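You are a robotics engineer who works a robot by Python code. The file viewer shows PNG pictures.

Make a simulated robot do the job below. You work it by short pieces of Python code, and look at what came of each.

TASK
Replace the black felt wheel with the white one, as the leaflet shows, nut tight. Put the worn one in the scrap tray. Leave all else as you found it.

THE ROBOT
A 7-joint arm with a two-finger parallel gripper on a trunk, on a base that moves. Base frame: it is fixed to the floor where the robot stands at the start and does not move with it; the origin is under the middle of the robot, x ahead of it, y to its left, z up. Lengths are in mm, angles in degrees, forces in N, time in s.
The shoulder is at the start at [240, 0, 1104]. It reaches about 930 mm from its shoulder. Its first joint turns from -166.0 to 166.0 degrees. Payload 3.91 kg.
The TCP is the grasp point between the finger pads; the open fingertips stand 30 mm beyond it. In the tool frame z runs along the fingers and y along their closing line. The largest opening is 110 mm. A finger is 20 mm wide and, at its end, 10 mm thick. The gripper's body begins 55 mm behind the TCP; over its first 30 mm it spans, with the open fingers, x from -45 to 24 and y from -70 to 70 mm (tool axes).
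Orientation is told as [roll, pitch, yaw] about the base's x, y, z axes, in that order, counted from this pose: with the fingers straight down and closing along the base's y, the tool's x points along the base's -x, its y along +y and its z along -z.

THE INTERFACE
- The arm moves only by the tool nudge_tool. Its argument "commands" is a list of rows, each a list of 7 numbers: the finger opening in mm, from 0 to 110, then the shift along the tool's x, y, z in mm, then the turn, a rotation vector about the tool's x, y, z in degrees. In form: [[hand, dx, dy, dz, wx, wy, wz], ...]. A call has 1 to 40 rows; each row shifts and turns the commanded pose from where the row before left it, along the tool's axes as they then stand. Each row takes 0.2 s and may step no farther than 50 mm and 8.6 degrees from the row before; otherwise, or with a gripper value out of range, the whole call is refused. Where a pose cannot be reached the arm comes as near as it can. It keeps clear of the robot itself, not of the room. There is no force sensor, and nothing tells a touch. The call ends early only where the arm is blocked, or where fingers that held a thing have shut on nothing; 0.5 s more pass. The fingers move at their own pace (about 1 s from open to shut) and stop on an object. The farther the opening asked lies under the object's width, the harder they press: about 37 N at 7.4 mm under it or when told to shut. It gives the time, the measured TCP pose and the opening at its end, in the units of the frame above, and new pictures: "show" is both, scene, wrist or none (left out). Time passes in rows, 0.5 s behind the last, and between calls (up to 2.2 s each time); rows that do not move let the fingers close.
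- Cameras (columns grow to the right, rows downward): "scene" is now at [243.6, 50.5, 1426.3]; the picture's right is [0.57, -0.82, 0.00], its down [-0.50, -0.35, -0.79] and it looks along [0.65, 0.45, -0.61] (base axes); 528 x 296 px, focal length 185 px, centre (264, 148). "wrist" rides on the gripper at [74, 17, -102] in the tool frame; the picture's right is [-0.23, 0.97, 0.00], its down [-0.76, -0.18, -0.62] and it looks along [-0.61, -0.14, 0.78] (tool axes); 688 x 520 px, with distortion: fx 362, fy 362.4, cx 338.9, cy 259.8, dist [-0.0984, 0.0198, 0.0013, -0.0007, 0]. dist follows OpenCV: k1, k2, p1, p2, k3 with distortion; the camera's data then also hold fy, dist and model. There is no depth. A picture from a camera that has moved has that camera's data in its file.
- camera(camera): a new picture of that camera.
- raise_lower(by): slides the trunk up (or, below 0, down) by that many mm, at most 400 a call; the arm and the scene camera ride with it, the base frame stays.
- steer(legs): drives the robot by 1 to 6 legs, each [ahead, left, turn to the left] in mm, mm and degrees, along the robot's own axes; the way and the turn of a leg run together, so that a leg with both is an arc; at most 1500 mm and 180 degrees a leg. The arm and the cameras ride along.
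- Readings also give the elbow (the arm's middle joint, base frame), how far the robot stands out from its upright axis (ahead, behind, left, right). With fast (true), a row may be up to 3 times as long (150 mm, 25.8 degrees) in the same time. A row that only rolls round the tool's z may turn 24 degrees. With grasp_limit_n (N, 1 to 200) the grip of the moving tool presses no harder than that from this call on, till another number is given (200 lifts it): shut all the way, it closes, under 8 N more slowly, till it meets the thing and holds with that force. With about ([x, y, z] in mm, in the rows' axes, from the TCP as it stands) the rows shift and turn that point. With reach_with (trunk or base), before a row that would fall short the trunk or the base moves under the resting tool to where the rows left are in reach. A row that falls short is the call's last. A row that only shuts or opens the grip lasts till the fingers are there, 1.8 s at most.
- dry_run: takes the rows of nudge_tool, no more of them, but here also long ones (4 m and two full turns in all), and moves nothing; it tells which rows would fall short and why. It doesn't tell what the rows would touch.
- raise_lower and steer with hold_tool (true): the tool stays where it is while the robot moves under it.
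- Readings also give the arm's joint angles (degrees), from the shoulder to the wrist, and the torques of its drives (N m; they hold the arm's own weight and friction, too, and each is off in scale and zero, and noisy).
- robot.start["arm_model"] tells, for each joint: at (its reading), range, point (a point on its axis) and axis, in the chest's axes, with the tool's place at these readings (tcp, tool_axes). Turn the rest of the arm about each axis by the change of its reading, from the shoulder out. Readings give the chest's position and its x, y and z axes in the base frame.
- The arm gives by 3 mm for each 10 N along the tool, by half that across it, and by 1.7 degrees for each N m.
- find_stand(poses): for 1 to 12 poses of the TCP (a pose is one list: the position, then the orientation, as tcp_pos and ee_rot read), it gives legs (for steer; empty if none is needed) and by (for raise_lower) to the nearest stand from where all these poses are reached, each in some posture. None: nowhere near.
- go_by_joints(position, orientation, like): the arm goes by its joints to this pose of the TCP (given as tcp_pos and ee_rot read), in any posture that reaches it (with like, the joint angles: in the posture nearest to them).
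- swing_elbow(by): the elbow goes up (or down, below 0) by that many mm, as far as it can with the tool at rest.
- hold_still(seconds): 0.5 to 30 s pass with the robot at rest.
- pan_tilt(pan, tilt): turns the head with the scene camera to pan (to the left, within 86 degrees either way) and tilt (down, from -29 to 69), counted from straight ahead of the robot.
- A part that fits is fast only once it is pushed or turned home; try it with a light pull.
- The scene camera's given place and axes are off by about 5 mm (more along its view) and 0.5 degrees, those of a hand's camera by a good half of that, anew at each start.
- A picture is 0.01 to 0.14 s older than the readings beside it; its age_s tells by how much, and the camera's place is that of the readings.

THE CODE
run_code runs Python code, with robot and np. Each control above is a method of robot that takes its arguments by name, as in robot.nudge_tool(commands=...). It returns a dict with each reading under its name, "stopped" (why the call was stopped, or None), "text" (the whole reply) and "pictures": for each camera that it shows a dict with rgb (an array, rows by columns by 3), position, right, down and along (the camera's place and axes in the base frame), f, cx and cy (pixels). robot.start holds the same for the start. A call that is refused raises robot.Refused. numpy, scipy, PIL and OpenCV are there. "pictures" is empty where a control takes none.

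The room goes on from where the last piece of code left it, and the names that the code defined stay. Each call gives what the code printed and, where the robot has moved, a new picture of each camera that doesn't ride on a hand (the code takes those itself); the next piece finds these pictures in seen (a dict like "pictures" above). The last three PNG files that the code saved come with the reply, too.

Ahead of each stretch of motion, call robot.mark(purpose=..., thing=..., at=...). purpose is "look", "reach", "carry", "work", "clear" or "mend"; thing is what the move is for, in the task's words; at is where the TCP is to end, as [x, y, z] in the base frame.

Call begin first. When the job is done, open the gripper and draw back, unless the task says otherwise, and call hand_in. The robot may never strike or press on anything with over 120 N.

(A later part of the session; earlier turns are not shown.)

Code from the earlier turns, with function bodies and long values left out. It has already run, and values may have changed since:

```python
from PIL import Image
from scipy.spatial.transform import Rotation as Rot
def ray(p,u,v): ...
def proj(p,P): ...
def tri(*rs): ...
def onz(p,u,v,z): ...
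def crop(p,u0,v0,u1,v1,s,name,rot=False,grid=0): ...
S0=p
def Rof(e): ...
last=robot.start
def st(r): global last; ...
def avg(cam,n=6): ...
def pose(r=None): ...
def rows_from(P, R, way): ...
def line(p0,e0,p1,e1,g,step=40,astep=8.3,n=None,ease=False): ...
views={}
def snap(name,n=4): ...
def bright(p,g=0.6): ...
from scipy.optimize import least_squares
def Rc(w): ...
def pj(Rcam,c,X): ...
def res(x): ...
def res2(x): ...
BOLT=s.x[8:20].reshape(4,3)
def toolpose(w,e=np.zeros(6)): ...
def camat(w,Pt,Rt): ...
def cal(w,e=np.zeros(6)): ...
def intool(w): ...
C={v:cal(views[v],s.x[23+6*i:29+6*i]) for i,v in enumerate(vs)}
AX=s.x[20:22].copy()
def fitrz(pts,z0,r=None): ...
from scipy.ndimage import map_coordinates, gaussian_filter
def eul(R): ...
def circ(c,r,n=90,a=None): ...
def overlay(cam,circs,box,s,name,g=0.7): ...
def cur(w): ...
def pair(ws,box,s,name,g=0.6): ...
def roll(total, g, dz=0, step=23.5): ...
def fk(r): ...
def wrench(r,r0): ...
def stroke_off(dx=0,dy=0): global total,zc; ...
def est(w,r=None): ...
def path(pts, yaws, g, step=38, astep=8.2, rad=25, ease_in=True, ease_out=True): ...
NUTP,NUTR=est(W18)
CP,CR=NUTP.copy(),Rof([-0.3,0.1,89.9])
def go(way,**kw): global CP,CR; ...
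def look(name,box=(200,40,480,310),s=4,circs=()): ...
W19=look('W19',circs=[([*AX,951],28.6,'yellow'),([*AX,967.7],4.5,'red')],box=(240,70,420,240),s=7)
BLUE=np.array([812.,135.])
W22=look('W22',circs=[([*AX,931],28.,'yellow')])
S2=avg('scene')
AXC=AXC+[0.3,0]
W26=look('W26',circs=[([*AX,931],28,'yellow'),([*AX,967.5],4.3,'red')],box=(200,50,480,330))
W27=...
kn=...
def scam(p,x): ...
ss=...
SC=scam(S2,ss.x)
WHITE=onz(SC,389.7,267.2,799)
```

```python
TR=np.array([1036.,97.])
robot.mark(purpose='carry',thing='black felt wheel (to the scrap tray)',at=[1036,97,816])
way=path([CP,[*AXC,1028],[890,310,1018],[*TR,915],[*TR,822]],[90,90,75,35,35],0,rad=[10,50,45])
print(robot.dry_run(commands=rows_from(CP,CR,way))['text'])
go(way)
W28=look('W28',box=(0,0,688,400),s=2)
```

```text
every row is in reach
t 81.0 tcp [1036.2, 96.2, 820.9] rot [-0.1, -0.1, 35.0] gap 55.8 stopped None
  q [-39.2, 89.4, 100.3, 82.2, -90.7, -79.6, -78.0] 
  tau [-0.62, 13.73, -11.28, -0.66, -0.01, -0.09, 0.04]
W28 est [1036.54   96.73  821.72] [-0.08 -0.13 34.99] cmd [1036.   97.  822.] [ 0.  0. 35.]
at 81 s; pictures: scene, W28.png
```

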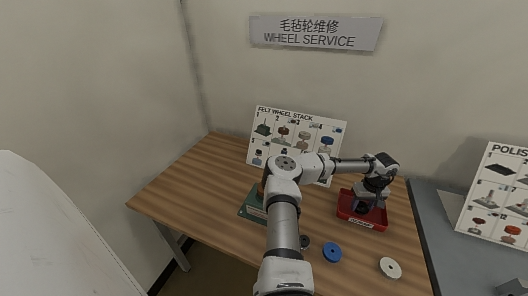

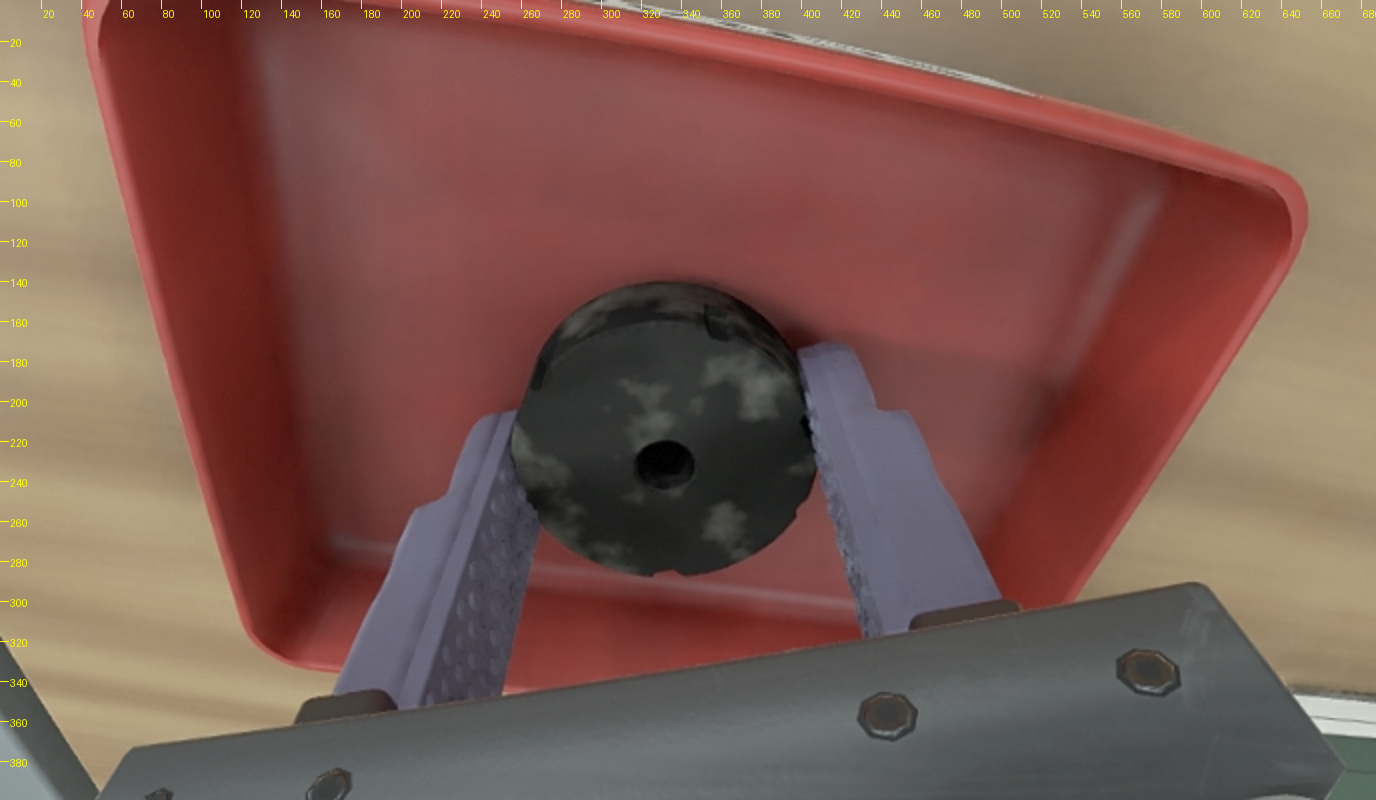

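```python
go([([*TR,z],[0,0,35],0) for z in (817.5,815)])
w=snap('tmp'); f=wrench(last,W28['r']); print(est(w)[0],f)
robot.mark(purpose='clear',thing='black felt wheel',at=[1036,97,880])
st(robot.nudge_tool(commands=[[74,0,0,0,0,0,0]])); W29=look('W29',box=(0,0,688,400),s=2)
robot.mark(purpose='reach',thing='white felt wheel',at=[865.7,-23.5,813])
WH=np.array([865.7,-23.5])
go(path([CP,[*TR,885],[*WH,885],[*WH,845]],[35,35,60,60],74,rad=[28,25]))
W30=look('W30',circs=[([*WH,799],28.4,'red'),([*WH,799],5.5,'red')],box=(240,70,420,260),s=6)
```

```text
t 81.6 tcp [1036.0, 96.3, 817.5] rot [-0.1, -0.3, 35.1] gap 55.8 stopped None
  q [-39.1, 89.0, 100.5, 82.1, -90.3, -79.3, -78.1] 
  tau [0.4, 12.5, -9.08, -0.41, -0.04, 0.0, 0.0]
[1036.22   96.69  817.8 ] [ 0.98 -1.63 -4.26  0.3   0.14  0.04]
t 82.5 tcp [1035.9, 96.4, 815.2] rot [-0.1, -0.3, 35.1] gap 73.7 stopped None
  q [-39.1, 88.8, 100.7, 82.1, -90.1, -79.2, -78.1] 
  tau [-0.29, 13.9, -11.47, -0.36, -0.07, -0.12, 0.04]
W29 est [1036.1    96.69  815.18] [-0.06 -0.21 35.07] cmd [1036.   97.  815.] [ 0.  0. 35.]
t 85.0 tcp [866.4, -24.0, 844.2] rot [-0.1, -0.1, 60.0] gap 73.7 stopped None
  q [-39.4, 93.3, 100.4, 116.7, -88.2, -79.2, -136.9] 
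  tau [-0.43, 10.45, -11.31, -0.58, -0.04, -0.12, 0.17]
W30 est [866.15 -22.85 844.77] [-0.06 -0.05 59.9 ] cmd [865.7 -23.5 845. ] [ 0.  0. 60.]
at 85 s; pictures: scene, W29.png, W30.png
```

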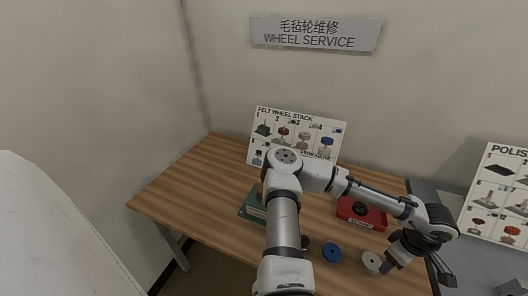

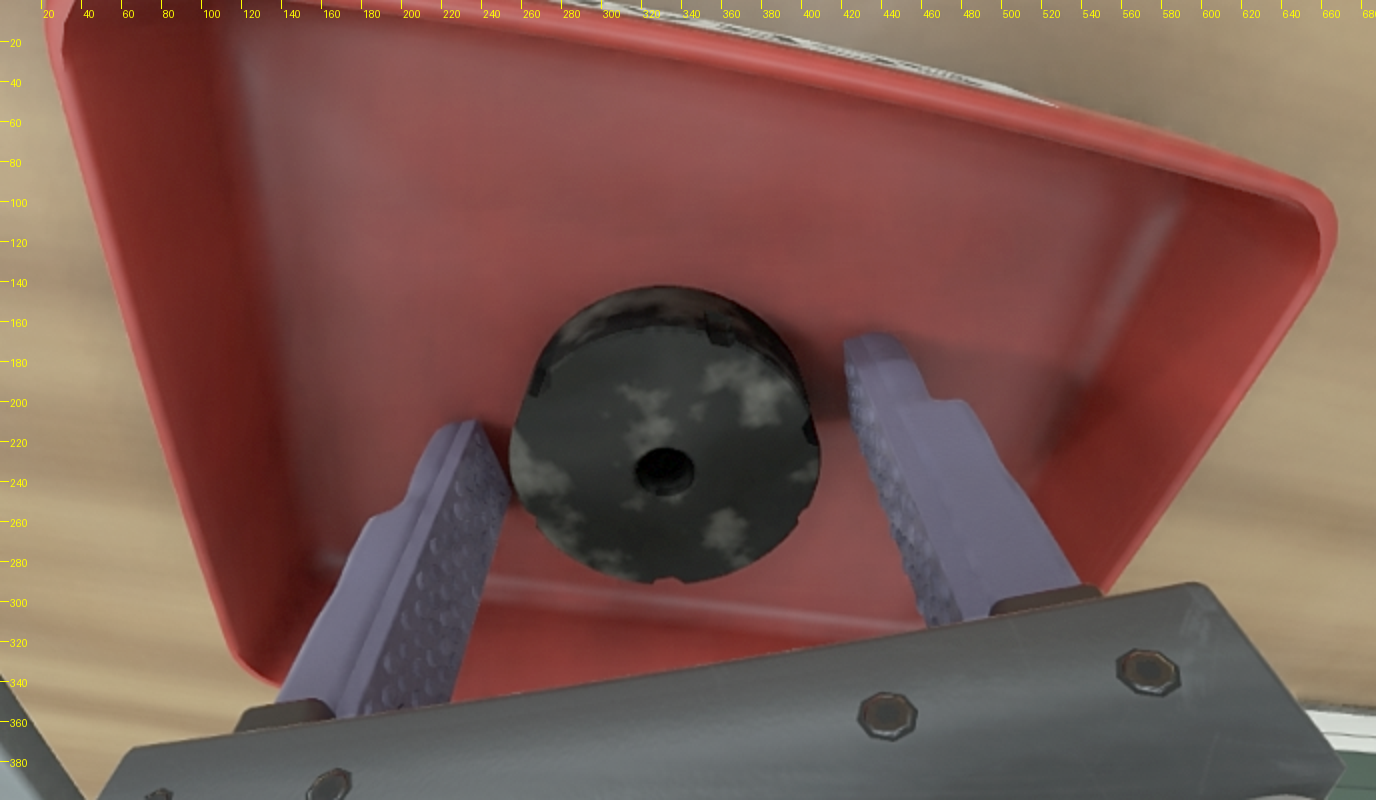

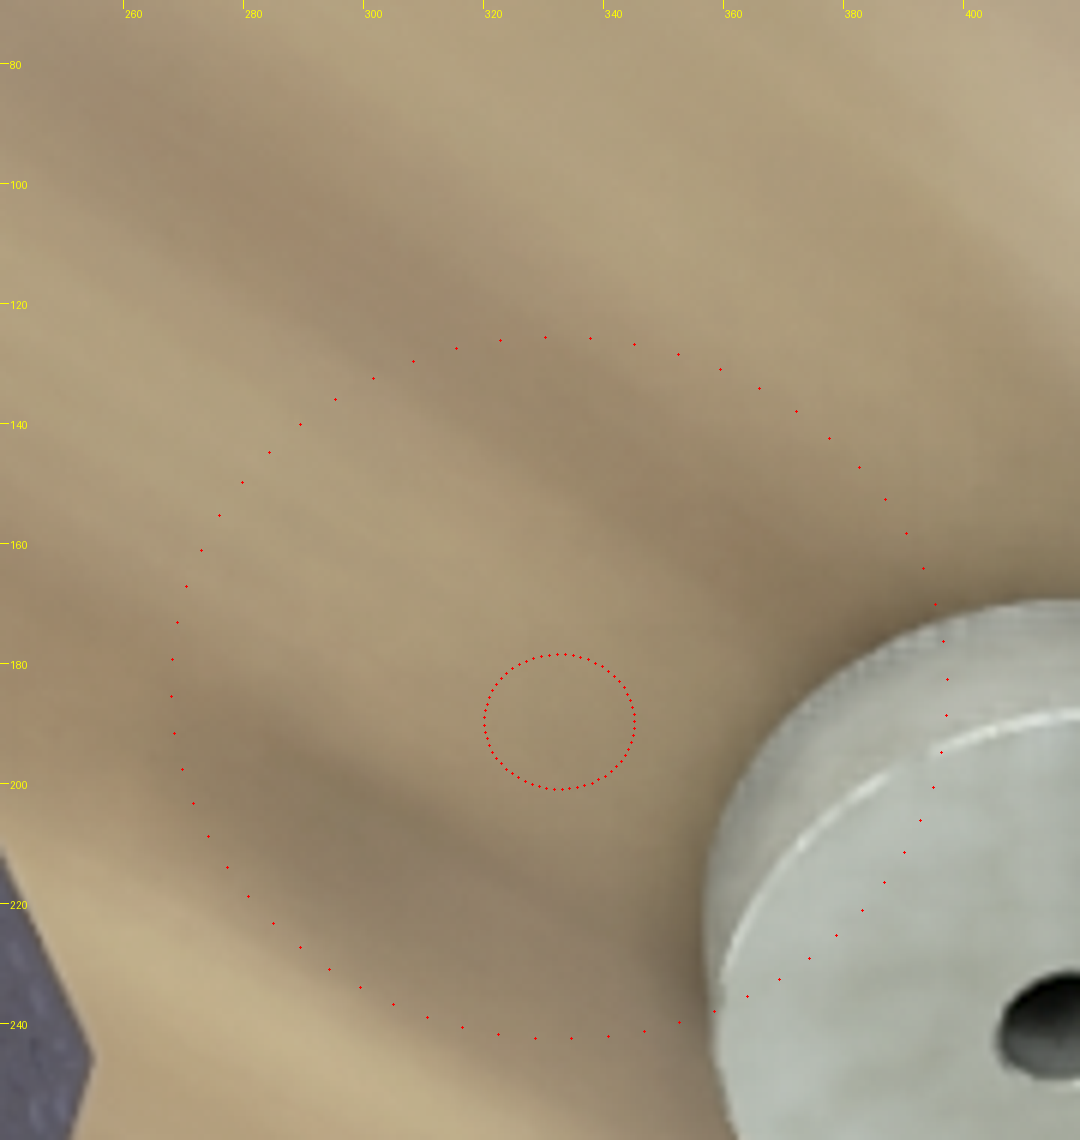

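```python
W31=look('W31',box=(0,0,688,400),s=2)
S3=avg('scene')
a=crop(S2,230,160,470,296,5,'c.png',grid=20); b=crop(S3,230,160,470,296,5,'c.png',grid=20)
im=Image.new('RGB',(1200,1360));im.paste(a,(0,0));im.paste(b,(0,680));im.save('c.png')
crop(bright(W31),345,155,495,295,8,'a.png',grid=10)
print(np.abs(W31['rgb'].astype(float)-W30['rgb'])[160:290,350:430].mean(), onz(C['W31'],416.5,240.5,799))
```

```text
W31 est [866.15 -22.85 844.77] [-0.06 -0.05 59.9 ] cmd [865.7 -23.5 845. ] [ 0.  0. 60.]
1.7192628205128204 [854.88  23.99 799.  ]
at 85 s; pictures: W31.png, c.png, a.png
```

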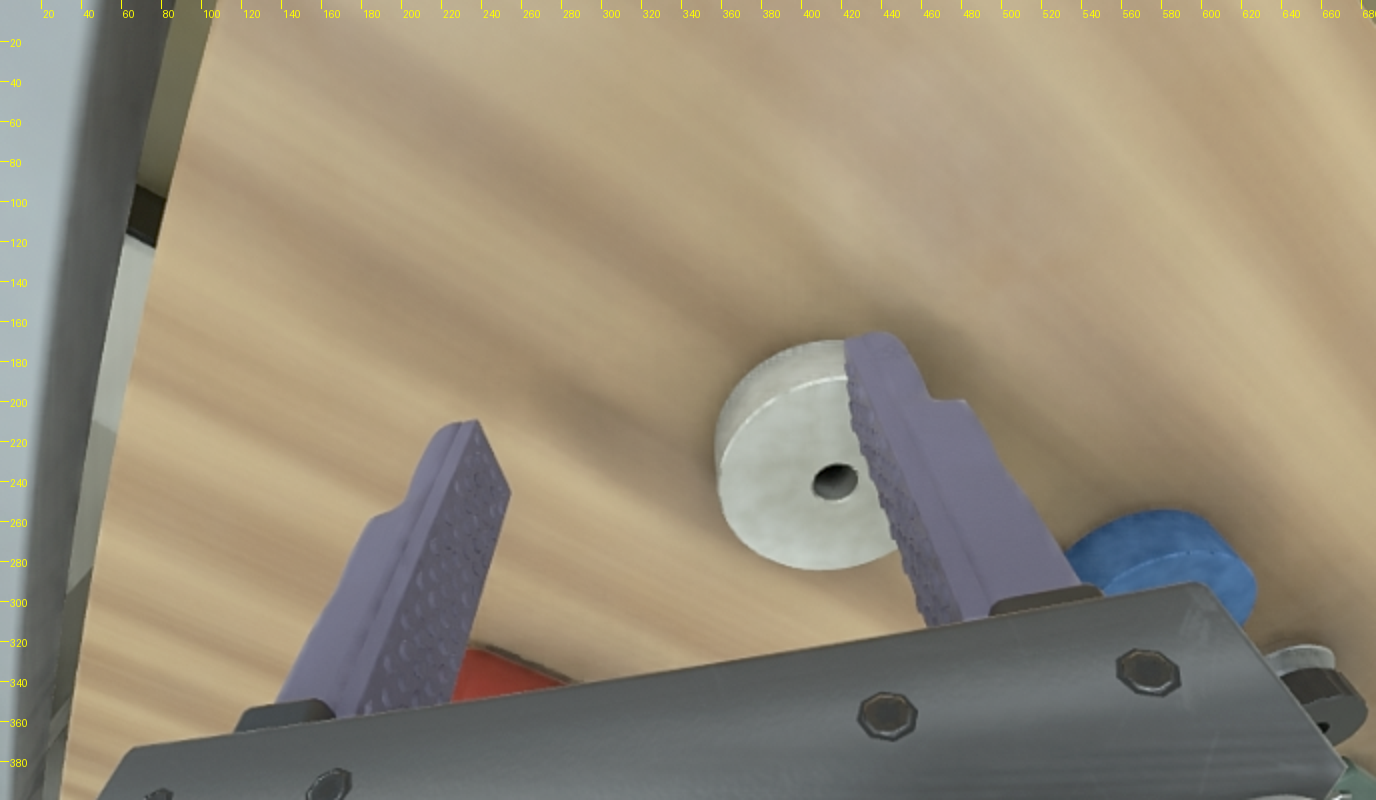

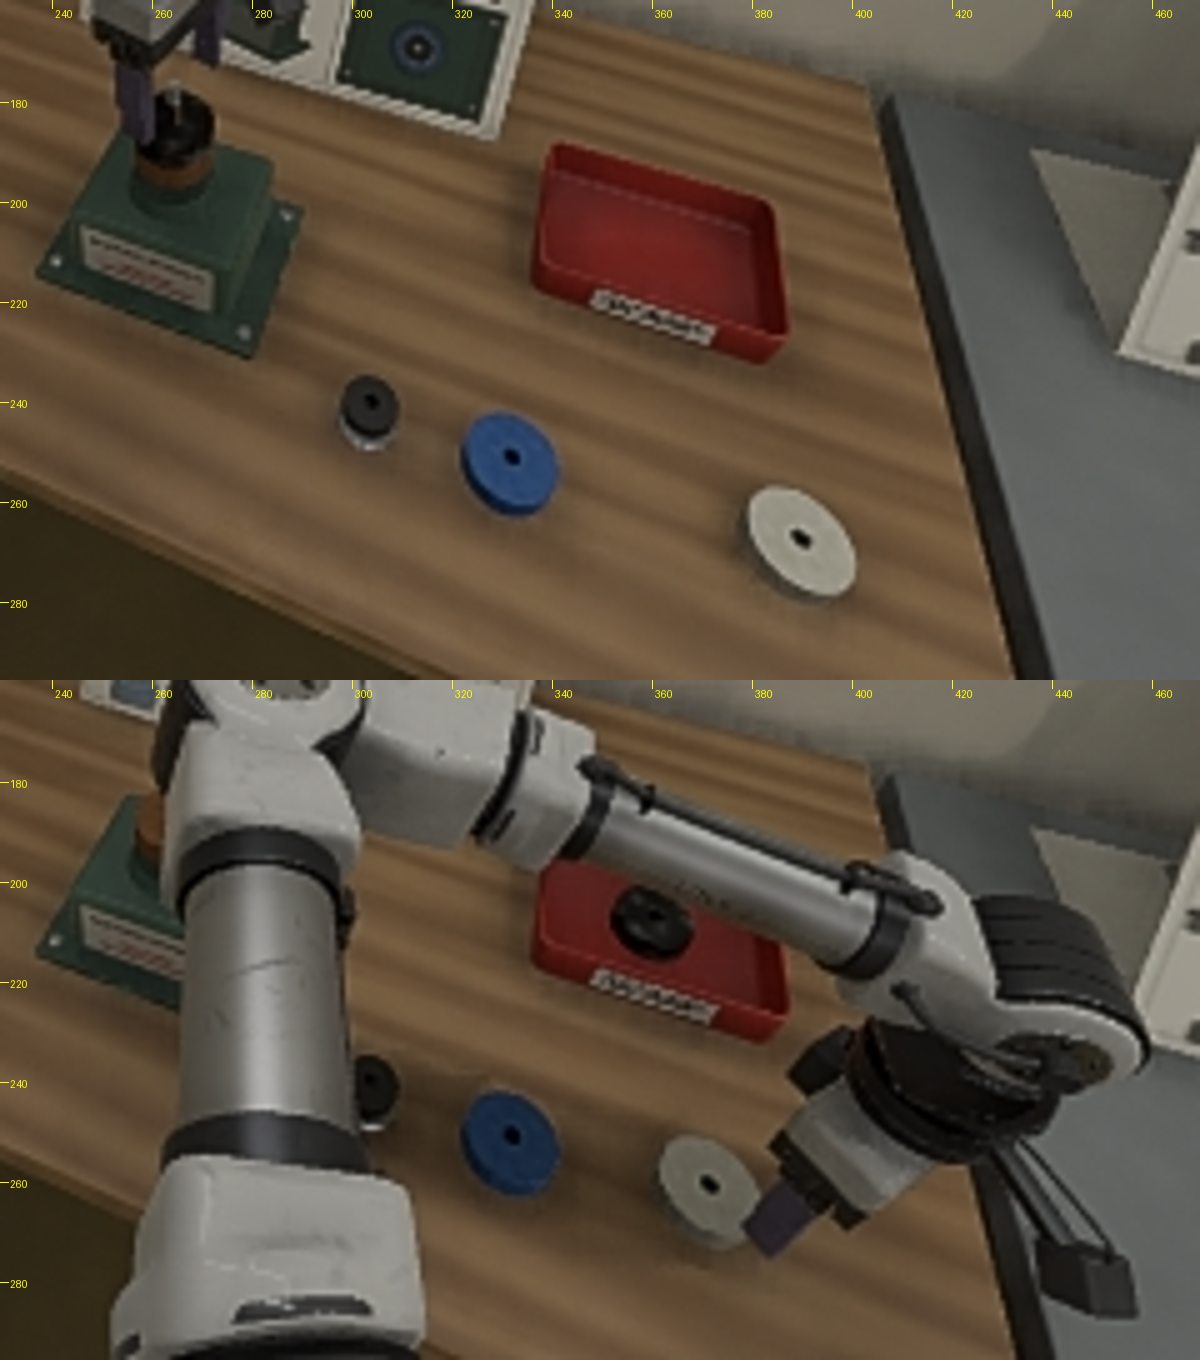

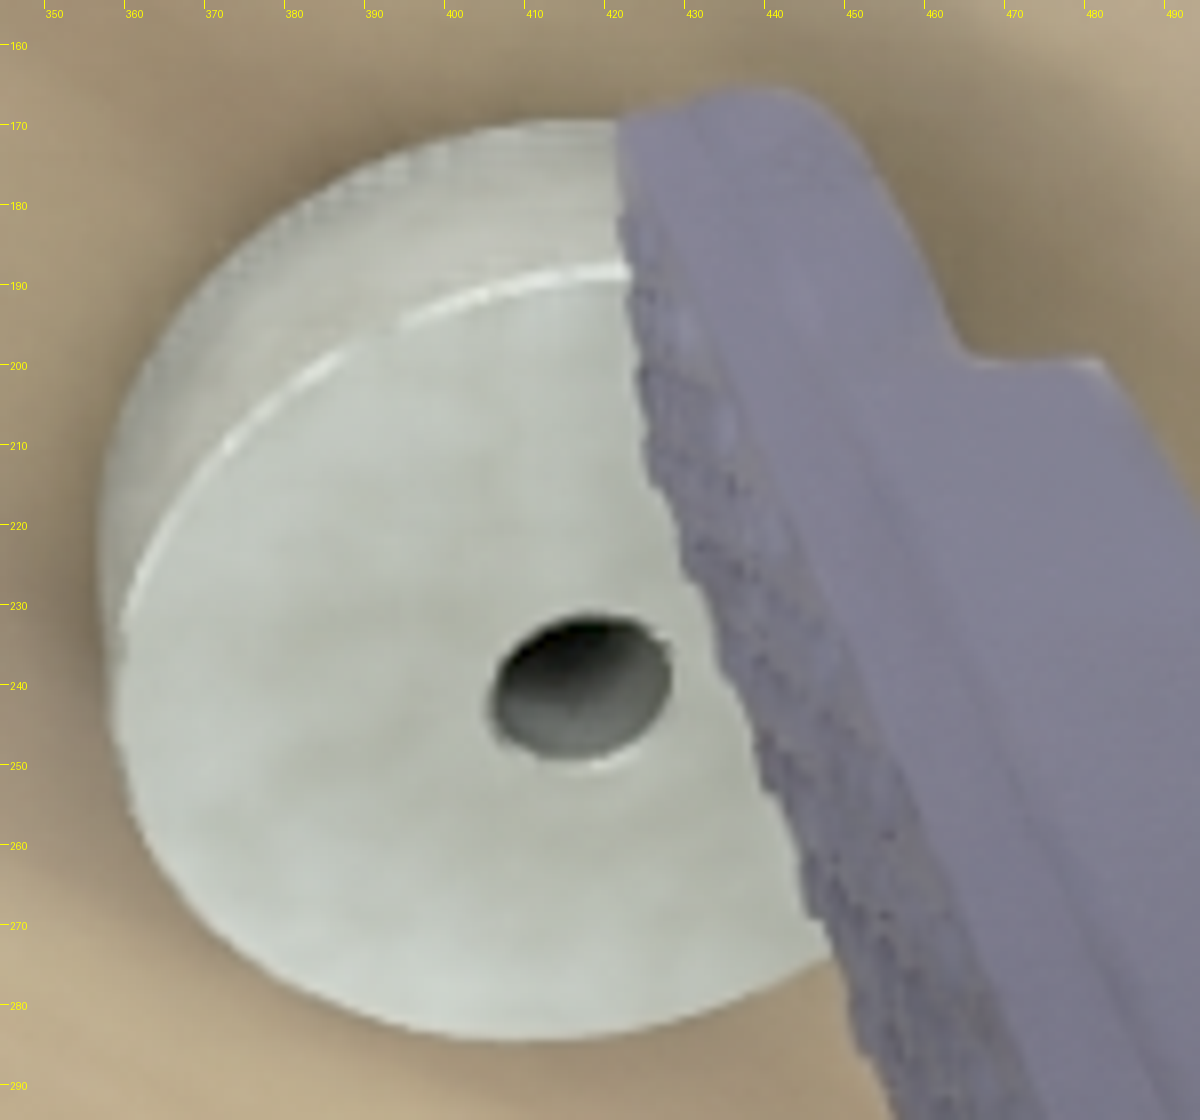

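```python
WH=onz(C['W31'],417,240.4,799)[:2]; print(WH, onz(SC,371.5,260.3,799))
WHC=WH+(CP-W31['P'])[:2]*0.7
robot.mark(purpose='reach',thing='white felt wheel',at=[*map(float,WH),813])
go(line(CP,[0,0,60],[*WHC,838],[0,0,65],74,n=4,ease=True))
W32=look('W32',circs=[([*WH,799],28.4,'red'),([*WH,799],5.5,'red')],box=(240,90,420,280),s=6)
```

```text
[854.67  24.11] [854.9   24.54 799.  ]
t 86.3 tcp [854.6, 22.3, 837.5] rot [-0.3, 0.1, 64.8] gap 73.7 stopped None
  q [-47.2, 93.7, 101.7, 121.2, -86.9, -77.8, -138.7] 
  tau [0.14, 9.92, -10.61, -0.07, -0.06, -0.15, 0.14]
W32 est [854.35  23.65 838.03] [-0.24  0.06 64.84] cmd [854.35  23.65 838.  ] [ 0.  0. 65.]
at 86 s; pictures: scene, W32.png
```

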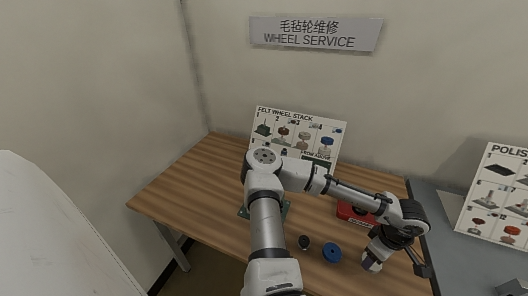

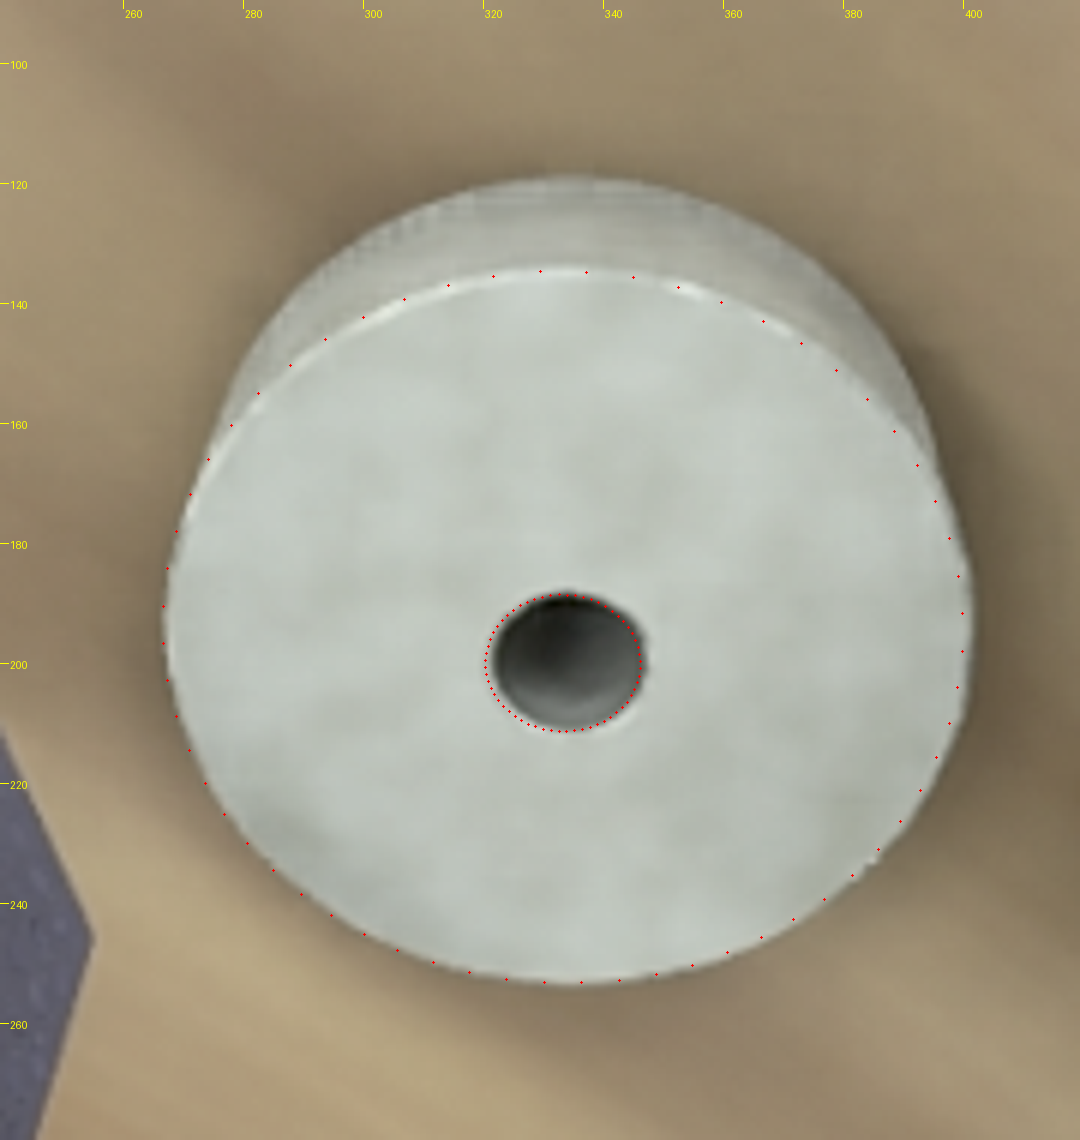

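```python
WH=onz(C['W32'],334.3,199.6,799)[:2]; WHC=WH+(CP-W32['P'])[:2]; print(WHC)
go(line(CP,[0,0,65],[*WHC,813],[0,0,65],74,n=3,ease=True))
st(robot.nudge_tool(commands=[[0,0,0,0,0,0,0]])); W33=look('W33')
if 53<last['finger_gap']<58:
    robot.mark(purpose='carry',thing='white felt wheel (onto the spindle)',at=[827.5,413.2,945])
    go(path([CP,[*WHC,885],[830,300,1020],[*AXC,1030],[*AXC,1008]],[65,65,85,90,90],0,rad=[40,50,12]))
    W34=look('W34',circs=[([*AX,911],28.,'yellow')])
    pair([W22,W27,W34],(250,55,420,295),4,'a.png')
```

```text
[854.15  24.11]
t 87.2 tcp [854.2, 22.9, 811.8] rot [-0.3, -0.1, 64.8] gap 73.7 stopped None
  q [-46.7, 91.5, 104.4, 120.3, -83.8, -76.6, -138.8] 
  tau [-0.4, 10.16, -10.68, 0.58, -0.03, -0.11, 0.0]
t 88.6 tcp [854.2, 22.9, 811.8] rot [-0.3, -0.1, 64.8] gap 56.3 stopped None
  q [-46.7, 91.5, 104.4, 120.3, -83.7, -76.6, -138.9] 
  tau [-0.11, 10.25, -10.9, 0.34, -0.11, -0.16, 0.05]
W33 est [854.54  23.66 812.69] [-0.26 -0.07 64.79] cmd [854.15  24.11 813.  ] [ 0.  0. 65.]
t 92.5 tcp [827.1, 413.4, 1006.4] rot [0.1, 0.3, 89.8] gap 56.3 stopped None
  q [-92.6, 101.3, 82.6, 104.9, -103.2, -94.1, -103.4] 
  tau [-0.59, 10.96, -11.32, -2.26, -0.02, -0.12, 0.12]
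W34 est [ 827.33  413.49 1007.71] [ 0.08  0.3  89.8 ] cmd [ 827.    413.27 1008.  ] [ 0.  0. 90.]
at 93 s; pictures: scene, W33.png, W34.png
```

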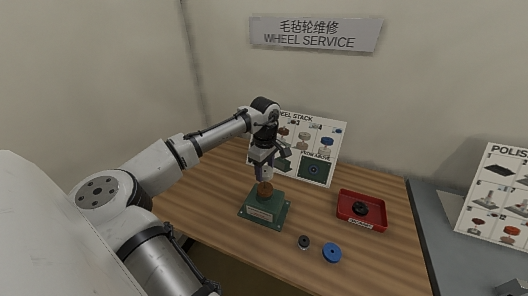

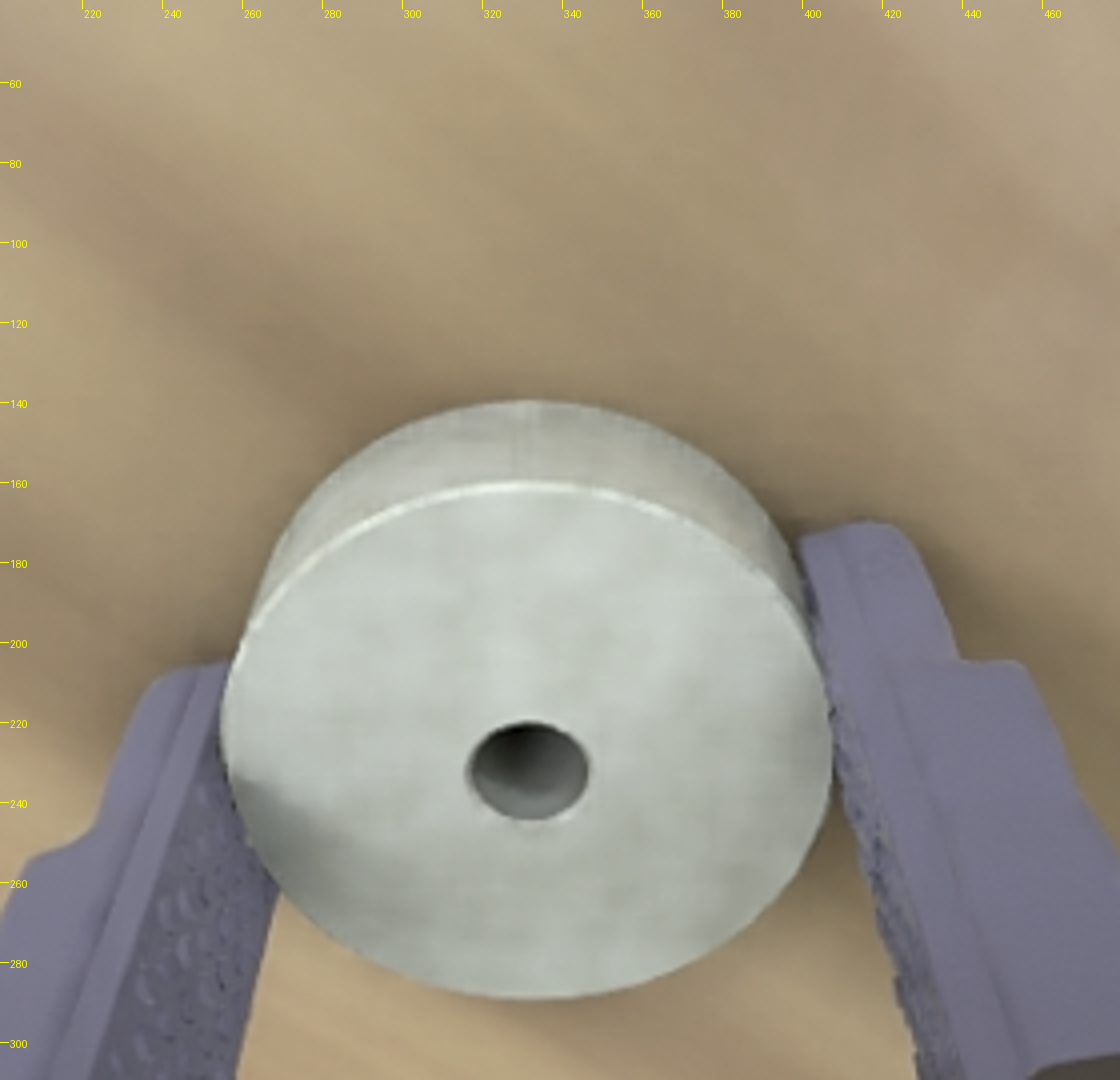

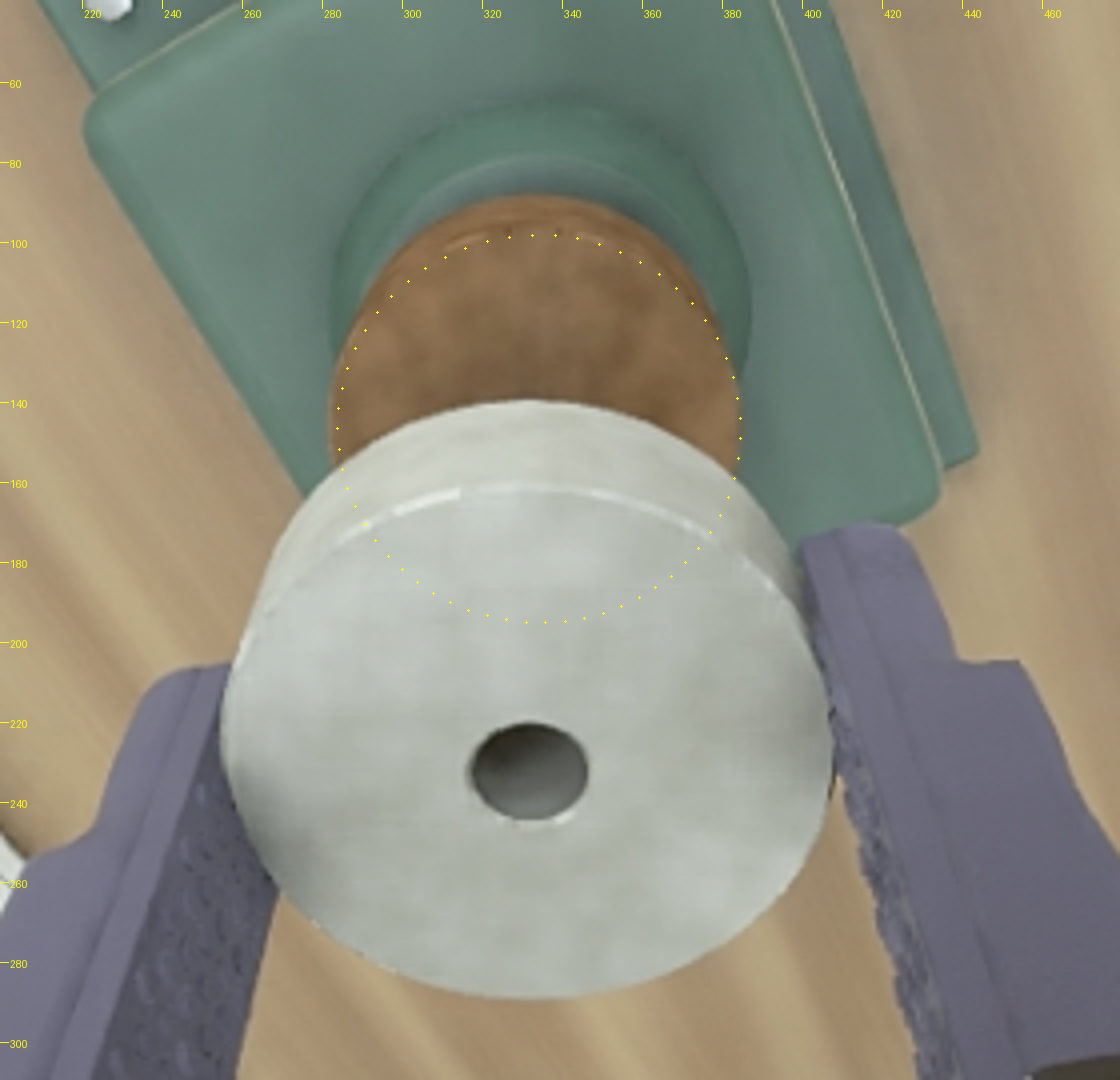

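```python
def edgefit(cam,c,r,feat,half=75,span=1.8):
    # fit the near arc of a level circle of known radius and height; feat maps rgb to a value that falls outward
    img=gaussian_filter(feat(cam['rgb'].astype(float)),0.7); c=np.array(c,float)
    for it in range(2):
        d=cam['position'][:2]-c[:2]; a=np.arctan2(d[1],d[0])+np.radians(np.linspace(-half,half,70))
        rs=r+np.linspace(-span,span,41); pts=[]
        uv=np.array([proj(cam,circ(c,rr,a=a)) for rr in rs])
        val=map_coordinates(img,[uv[...,1],uv[...,0]],order=3)
        g=-np.gradient(val,axis=0); k=g.argmax(0); re=rs[k]
        X=c[:2]+re[:,None]*np.stack([np.cos(a),np.sin(a)],1)
        q=least_squares(lambda x:np.linalg.norm(X-x,axis=1)-r,c[:2],loss='soft_l1',f_scale=0.15); c[:2]=q.x
    return c[:2],float(np.median(abs(q.fun)))
fb=lambda im:(im[...,0]-im[...,1])/(im.sum(2)+30)
tips={'W19':(333.2,205.3),'W20':(331.8,257.9),'W21':(331.5,258.0),'W25':(332.2,225.8),'W26':(332.2,300.5)}
dl=[]
for k in ('W19','W20','W21','W22','W25','W26','W27','W34'):
    b,e=edgefit(C[k],[*AX,890.6],28.4,fb,half=60)
    t=onz(C[k],*tips[k],967.3)[:2] if k in tips else None
    if t is not None: dl.append(t-b)
    print(k,b,round(e,2),t,None if t is None else t-b)
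DL=np.mean(dl,0);print(DL)
def hole_in_base(w,uv,ztop,h):
    p_=onz(intool(w),*uv,ztop); return w['P']+w['R']@(p_+[0,0,h]),p_
for k,uv,zt in (('W22',(331.7,230.7),14),('W27',(331.7,231.7),14.3),('W34',(331.7,232.1),13.7)):
    b,e=edgefit(C[k],[*AX,890.6],28.4,fb,half=60); h,p_=hole_in_base(views[k],uv,zt,20); print(k,p_,h,'tip-hole',b+DL-h[:2])
```

```text
W19 [827.28 413.32] 0.01 [827.42 413.43] [0.13 0.1 ]
W20 [827.52 413.25] 0.0 [827.55 413.03] [ 0.03 -0.22]
W21 [827.39 413.36] 0.02 [827.41 413.05] [ 0.02 -0.31]
W22 [827.57 413.42] 0.08 None None
W25 [827.62 412.78] 0.09 [827.59 412.87] [-0.03  0.09]
W26 [828.07 413.17] 0.01 [827.57 412.48] [-0.51 -0.69]
W27 [828.18 412.39] 0.08 None None
W34 [827.54 413.08] 0.08 None None
[-0.07 -0.21]
W22 [ 0.49 -0.04 14.  ] [827.87 413.62 974.4 ] tip-hole [-0.36 -0.41]
W27 [-0.13 -0.2  14.3 ] [828.88 413.06 973.87] tip-hole [-0.77 -0.88]
W34 [ 0.08 -0.14 13.7 ] [827.42 413.23 974.02] tip-hole [ 0.05 -0.35]
at 93 s; pictures: none, as the robot has not moved
```

```python
A2=AXC+[0.1,-0.25]
go([([*A2,z],[0,0,90],0) for z in (1004,1001.5,999,996)])
w=snap('tmp'); P,R=est(w); f=wrench(last,W34['r']); print(P,f)
if P[2]<997.3 and f[2]>-4:
    go([([*A2,z],[0,0,90],0) for z in (989,978,966,956,949,945.5,943)])
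    W35=look('W35',box=(200,50,480,330)); print(wrench(last,W26['r']))
```

```text
t 93.7 tcp [829.1, 413.0, 995.8] rot [0.0, 0.3, 89.8] gap 56.3 stopped None
  q [-92.6, 100.3, 83.5, 105.5, -102.0, -93.4, -103.6] 
  tau [-0.14, 11.28, -11.64, -2.18, -0.05, -0.13, 0.01]
[828.19 413.67 996.02] [ 0.83 -0.82  0.9   0.14  0.19  0.11]
t 95.3 tcp [828.0, 412.4, 945.2] rot [0.0, 0.2, 89.8] gap 56.3 stopped None
  q [-92.6, 97.2, 88.5, 107.1, -97.5, -89.3, -104.3] 
  tau [-0.09, 10.47, -9.8, -1.08, -0.12, -0.07, 0.03]
W35 est [828.25 412.6  945.27] [-0.02  0.21 89.82] cmd [827.1  413.02 943.  ] [ 0.  0. 90.]
[-2.08 -1.88 -4.55  0.39 -0.52  0.03]
at 95 s; pictures: scene, W35.png
```

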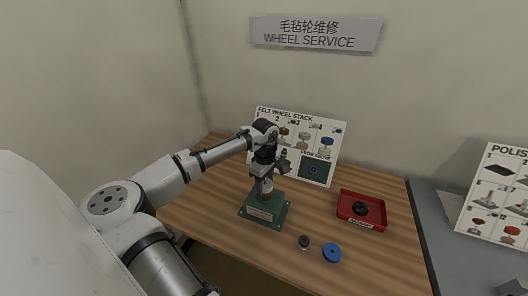

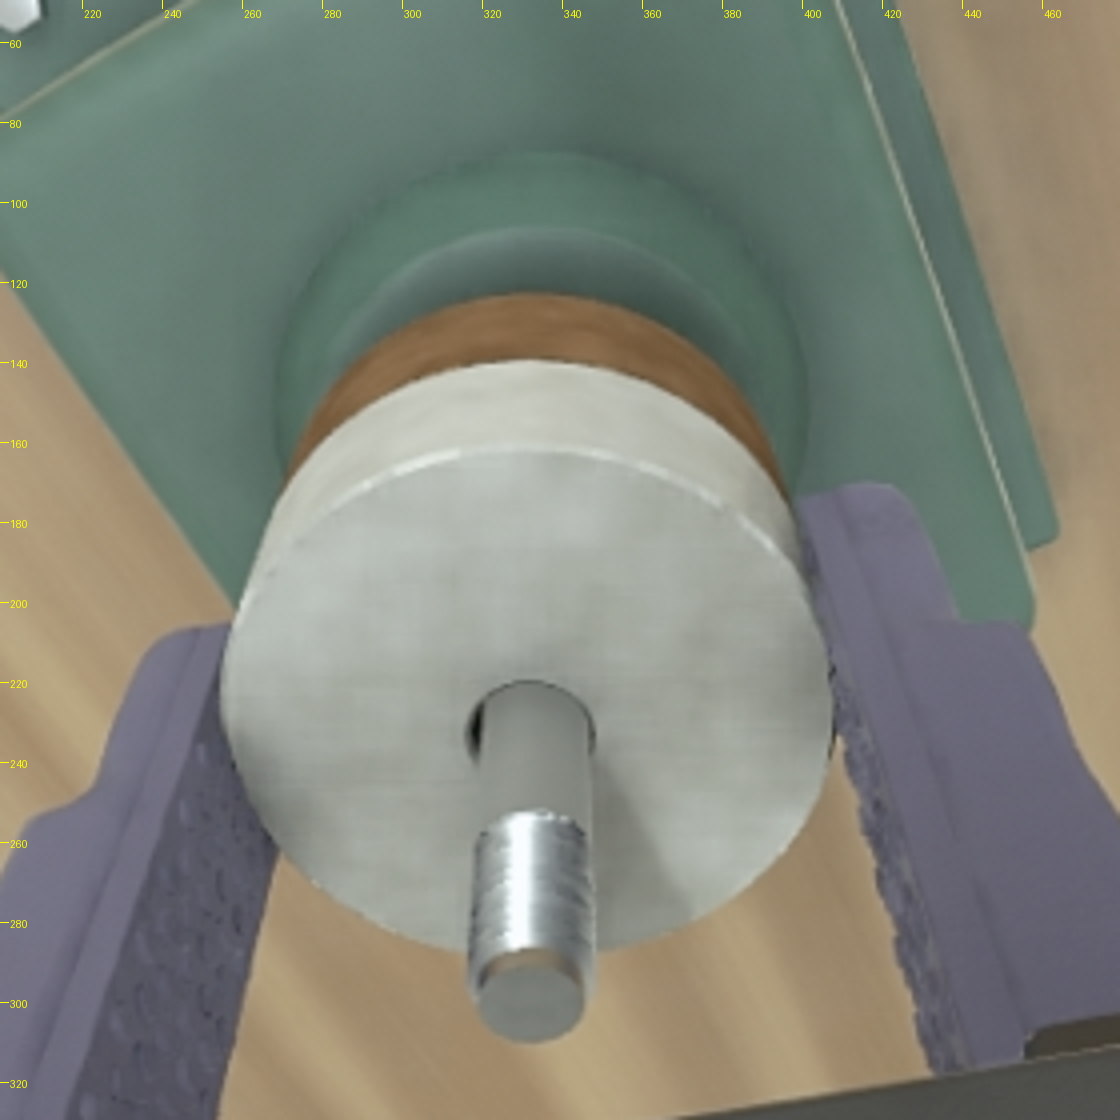

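```python
robot.mark(purpose='clear',thing='white felt wheel',at=[827.1,413,1020])
go([([*A2,945],[0,0,90],74),([*A2,945],[0,0,90],74)])
robot.mark(purpose='reach',thing='blue wheel',at=[812,135,813])
go(path([CP,[*A2,1022],[818,300,1015],[*BLUE,900],[*BLUE,840]],[90,90,85,75,75],74,rad=[14,50,30]))
W36=look('W36',circs=[([812.4,135.2,799],28.4,'red'),([812.4,135.2,799],5.5,'red')],box=(240,90,420,280),s=6)
```

```text
t 96.1 tcp [827.9, 412.3, 945.1] rot [-0.2, 0.1, 89.8] gap 74.4 stopped None
  q [-92.7, 97.2, 88.4, 107.2, -97.5, -89.3, -104.3] 
  tau [-0.12, 10.97, -11.78, -2.11, -0.15, -0.17, 0.1]
t 99.6 tcp [812.7, 135.5, 840.4] rot [0.1, -0.1, 75.3] gap 74.4 stopped None
  q [-67.7, 94.0, 101.8, 130.4, -85.5, -78.6, -137.9] 
  tau [-0.02, 9.17, -9.58, -0.18, 0.0, -0.11, 0.07]
W36 est [812.49 134.68 840.11] [ 0.17 -0.09 75.26] cmd [812. 135. 840.] [ 0.  0. 75.]
at 100 s; pictures: scene, W36.png
```

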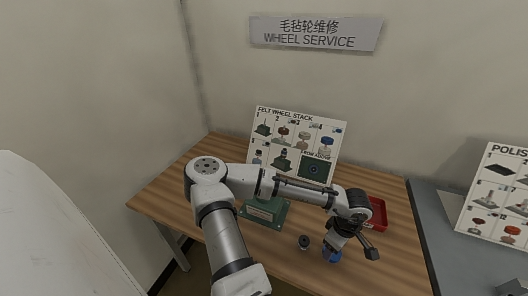

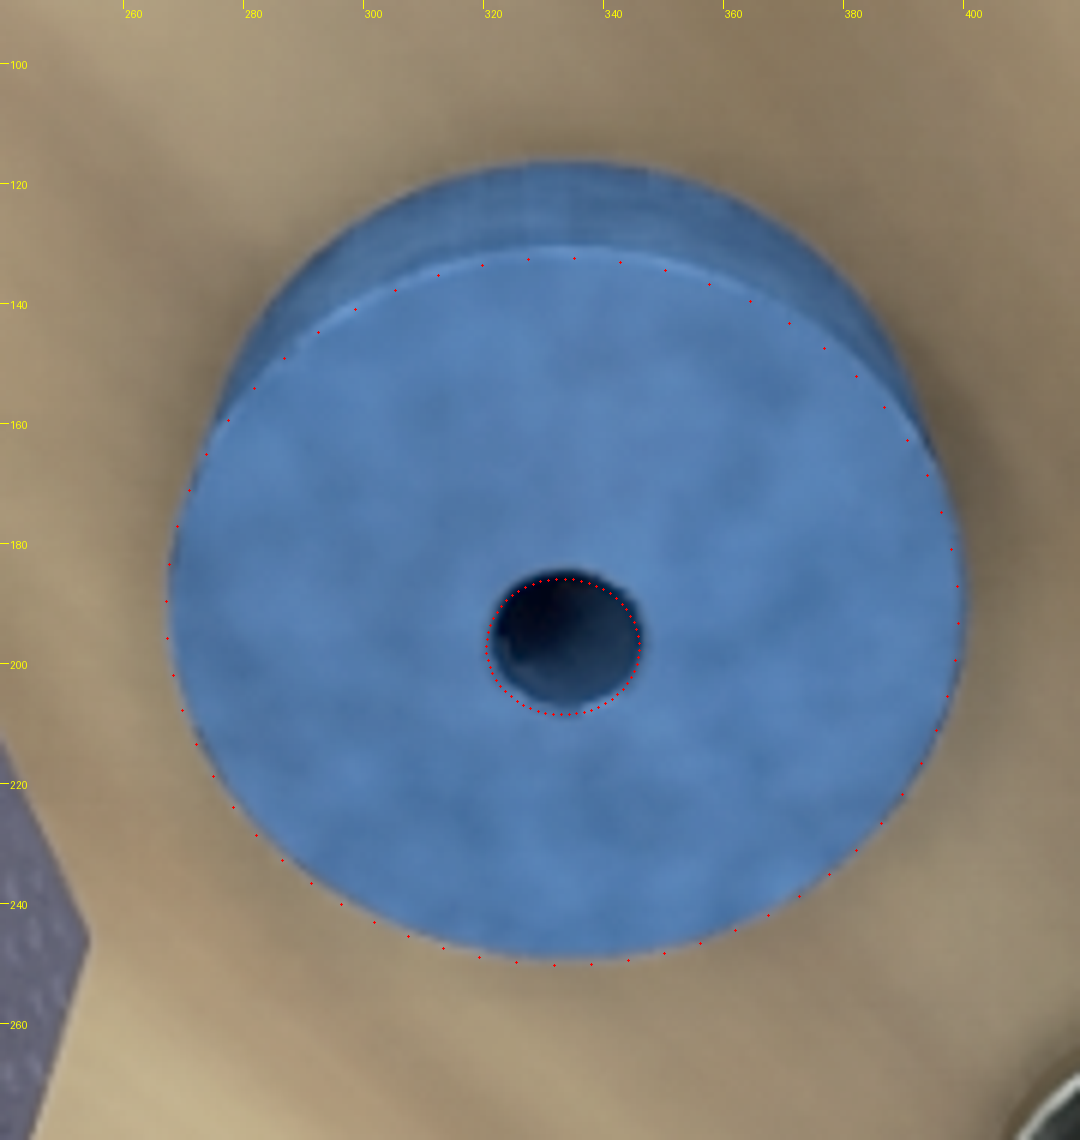

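```python
B2=onz(C['W36'],334,195.8,799)[:2]+(CP-W36['P'])[:2]; print(B2)
go(line(CP,[0,0,75],[*B2,812.7],[0,0,75],74,n=3,ease=True))
st(robot.nudge_tool(commands=[[0,0,0,0,0,0,0]]))
if 53<last['finger_gap']<58:
    robot.mark(purpose='carry',thing='blue wheel (onto the spindle)',at=[827.5,413.2,965])
    A3=np.array([826.8,413.2])
    go(path([CP,[*B2,890],[818,300,1020],[*A3,1030],[*A3,1008]],[75,75,85,90,90],0,rad=[40,50,12]))
    W37=look('W37',circs=[([*AX,931],28.4,'red')],box=(240,70,420,300),s=6)
    print(edgefit(C['W37'],[*AX,890.6],28.4,fb,half=60))
```

```text
[811.25 134.9 ]
t 100.7 tcp [812.1, 134.2, 812.2] rot [0.2, 0.0, 75.3] gap 74.4 stopped None
  q [-67.0, 92.0, 106.2, 129.4, -81.3, -76.4, -138.3] 
  tau [-0.1, 9.73, -10.05, 0.94, -0.07, -0.2, 0.02]
t 101.8 tcp [812.1, 134.3, 812.2] rot [0.2, 0.0, 75.3] gap 55.7 stopped None
  q [-67.0, 92.0, 106.2, 129.4, -81.2, -76.4, -138.3] 
  tau [-0.16, 9.56, -9.97, 0.8, -0.1, -0.16, 0.05]
t 105.1 tcp [827.4, 412.4, 1008.3] rot [-0.1, 0.1, 89.7] gap 55.7 stopped None
  q [-92.7, 101.9, 82.9, 105.2, -103.4, -93.5, -103.4] 
  tau [-0.02, 11.04, -11.7, -2.27, -0.17, -0.1, 0.06]
W37 est [ 827.74  412.49 1008.28] [-0.06  0.07 89.74] cmd [ 826.8  413.2 1008. ] [ 0.  0. 90.]
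(array([827.74, 413.16]), 0.04503513201172282)
at 105 s; pictures: scene, W37.png
```

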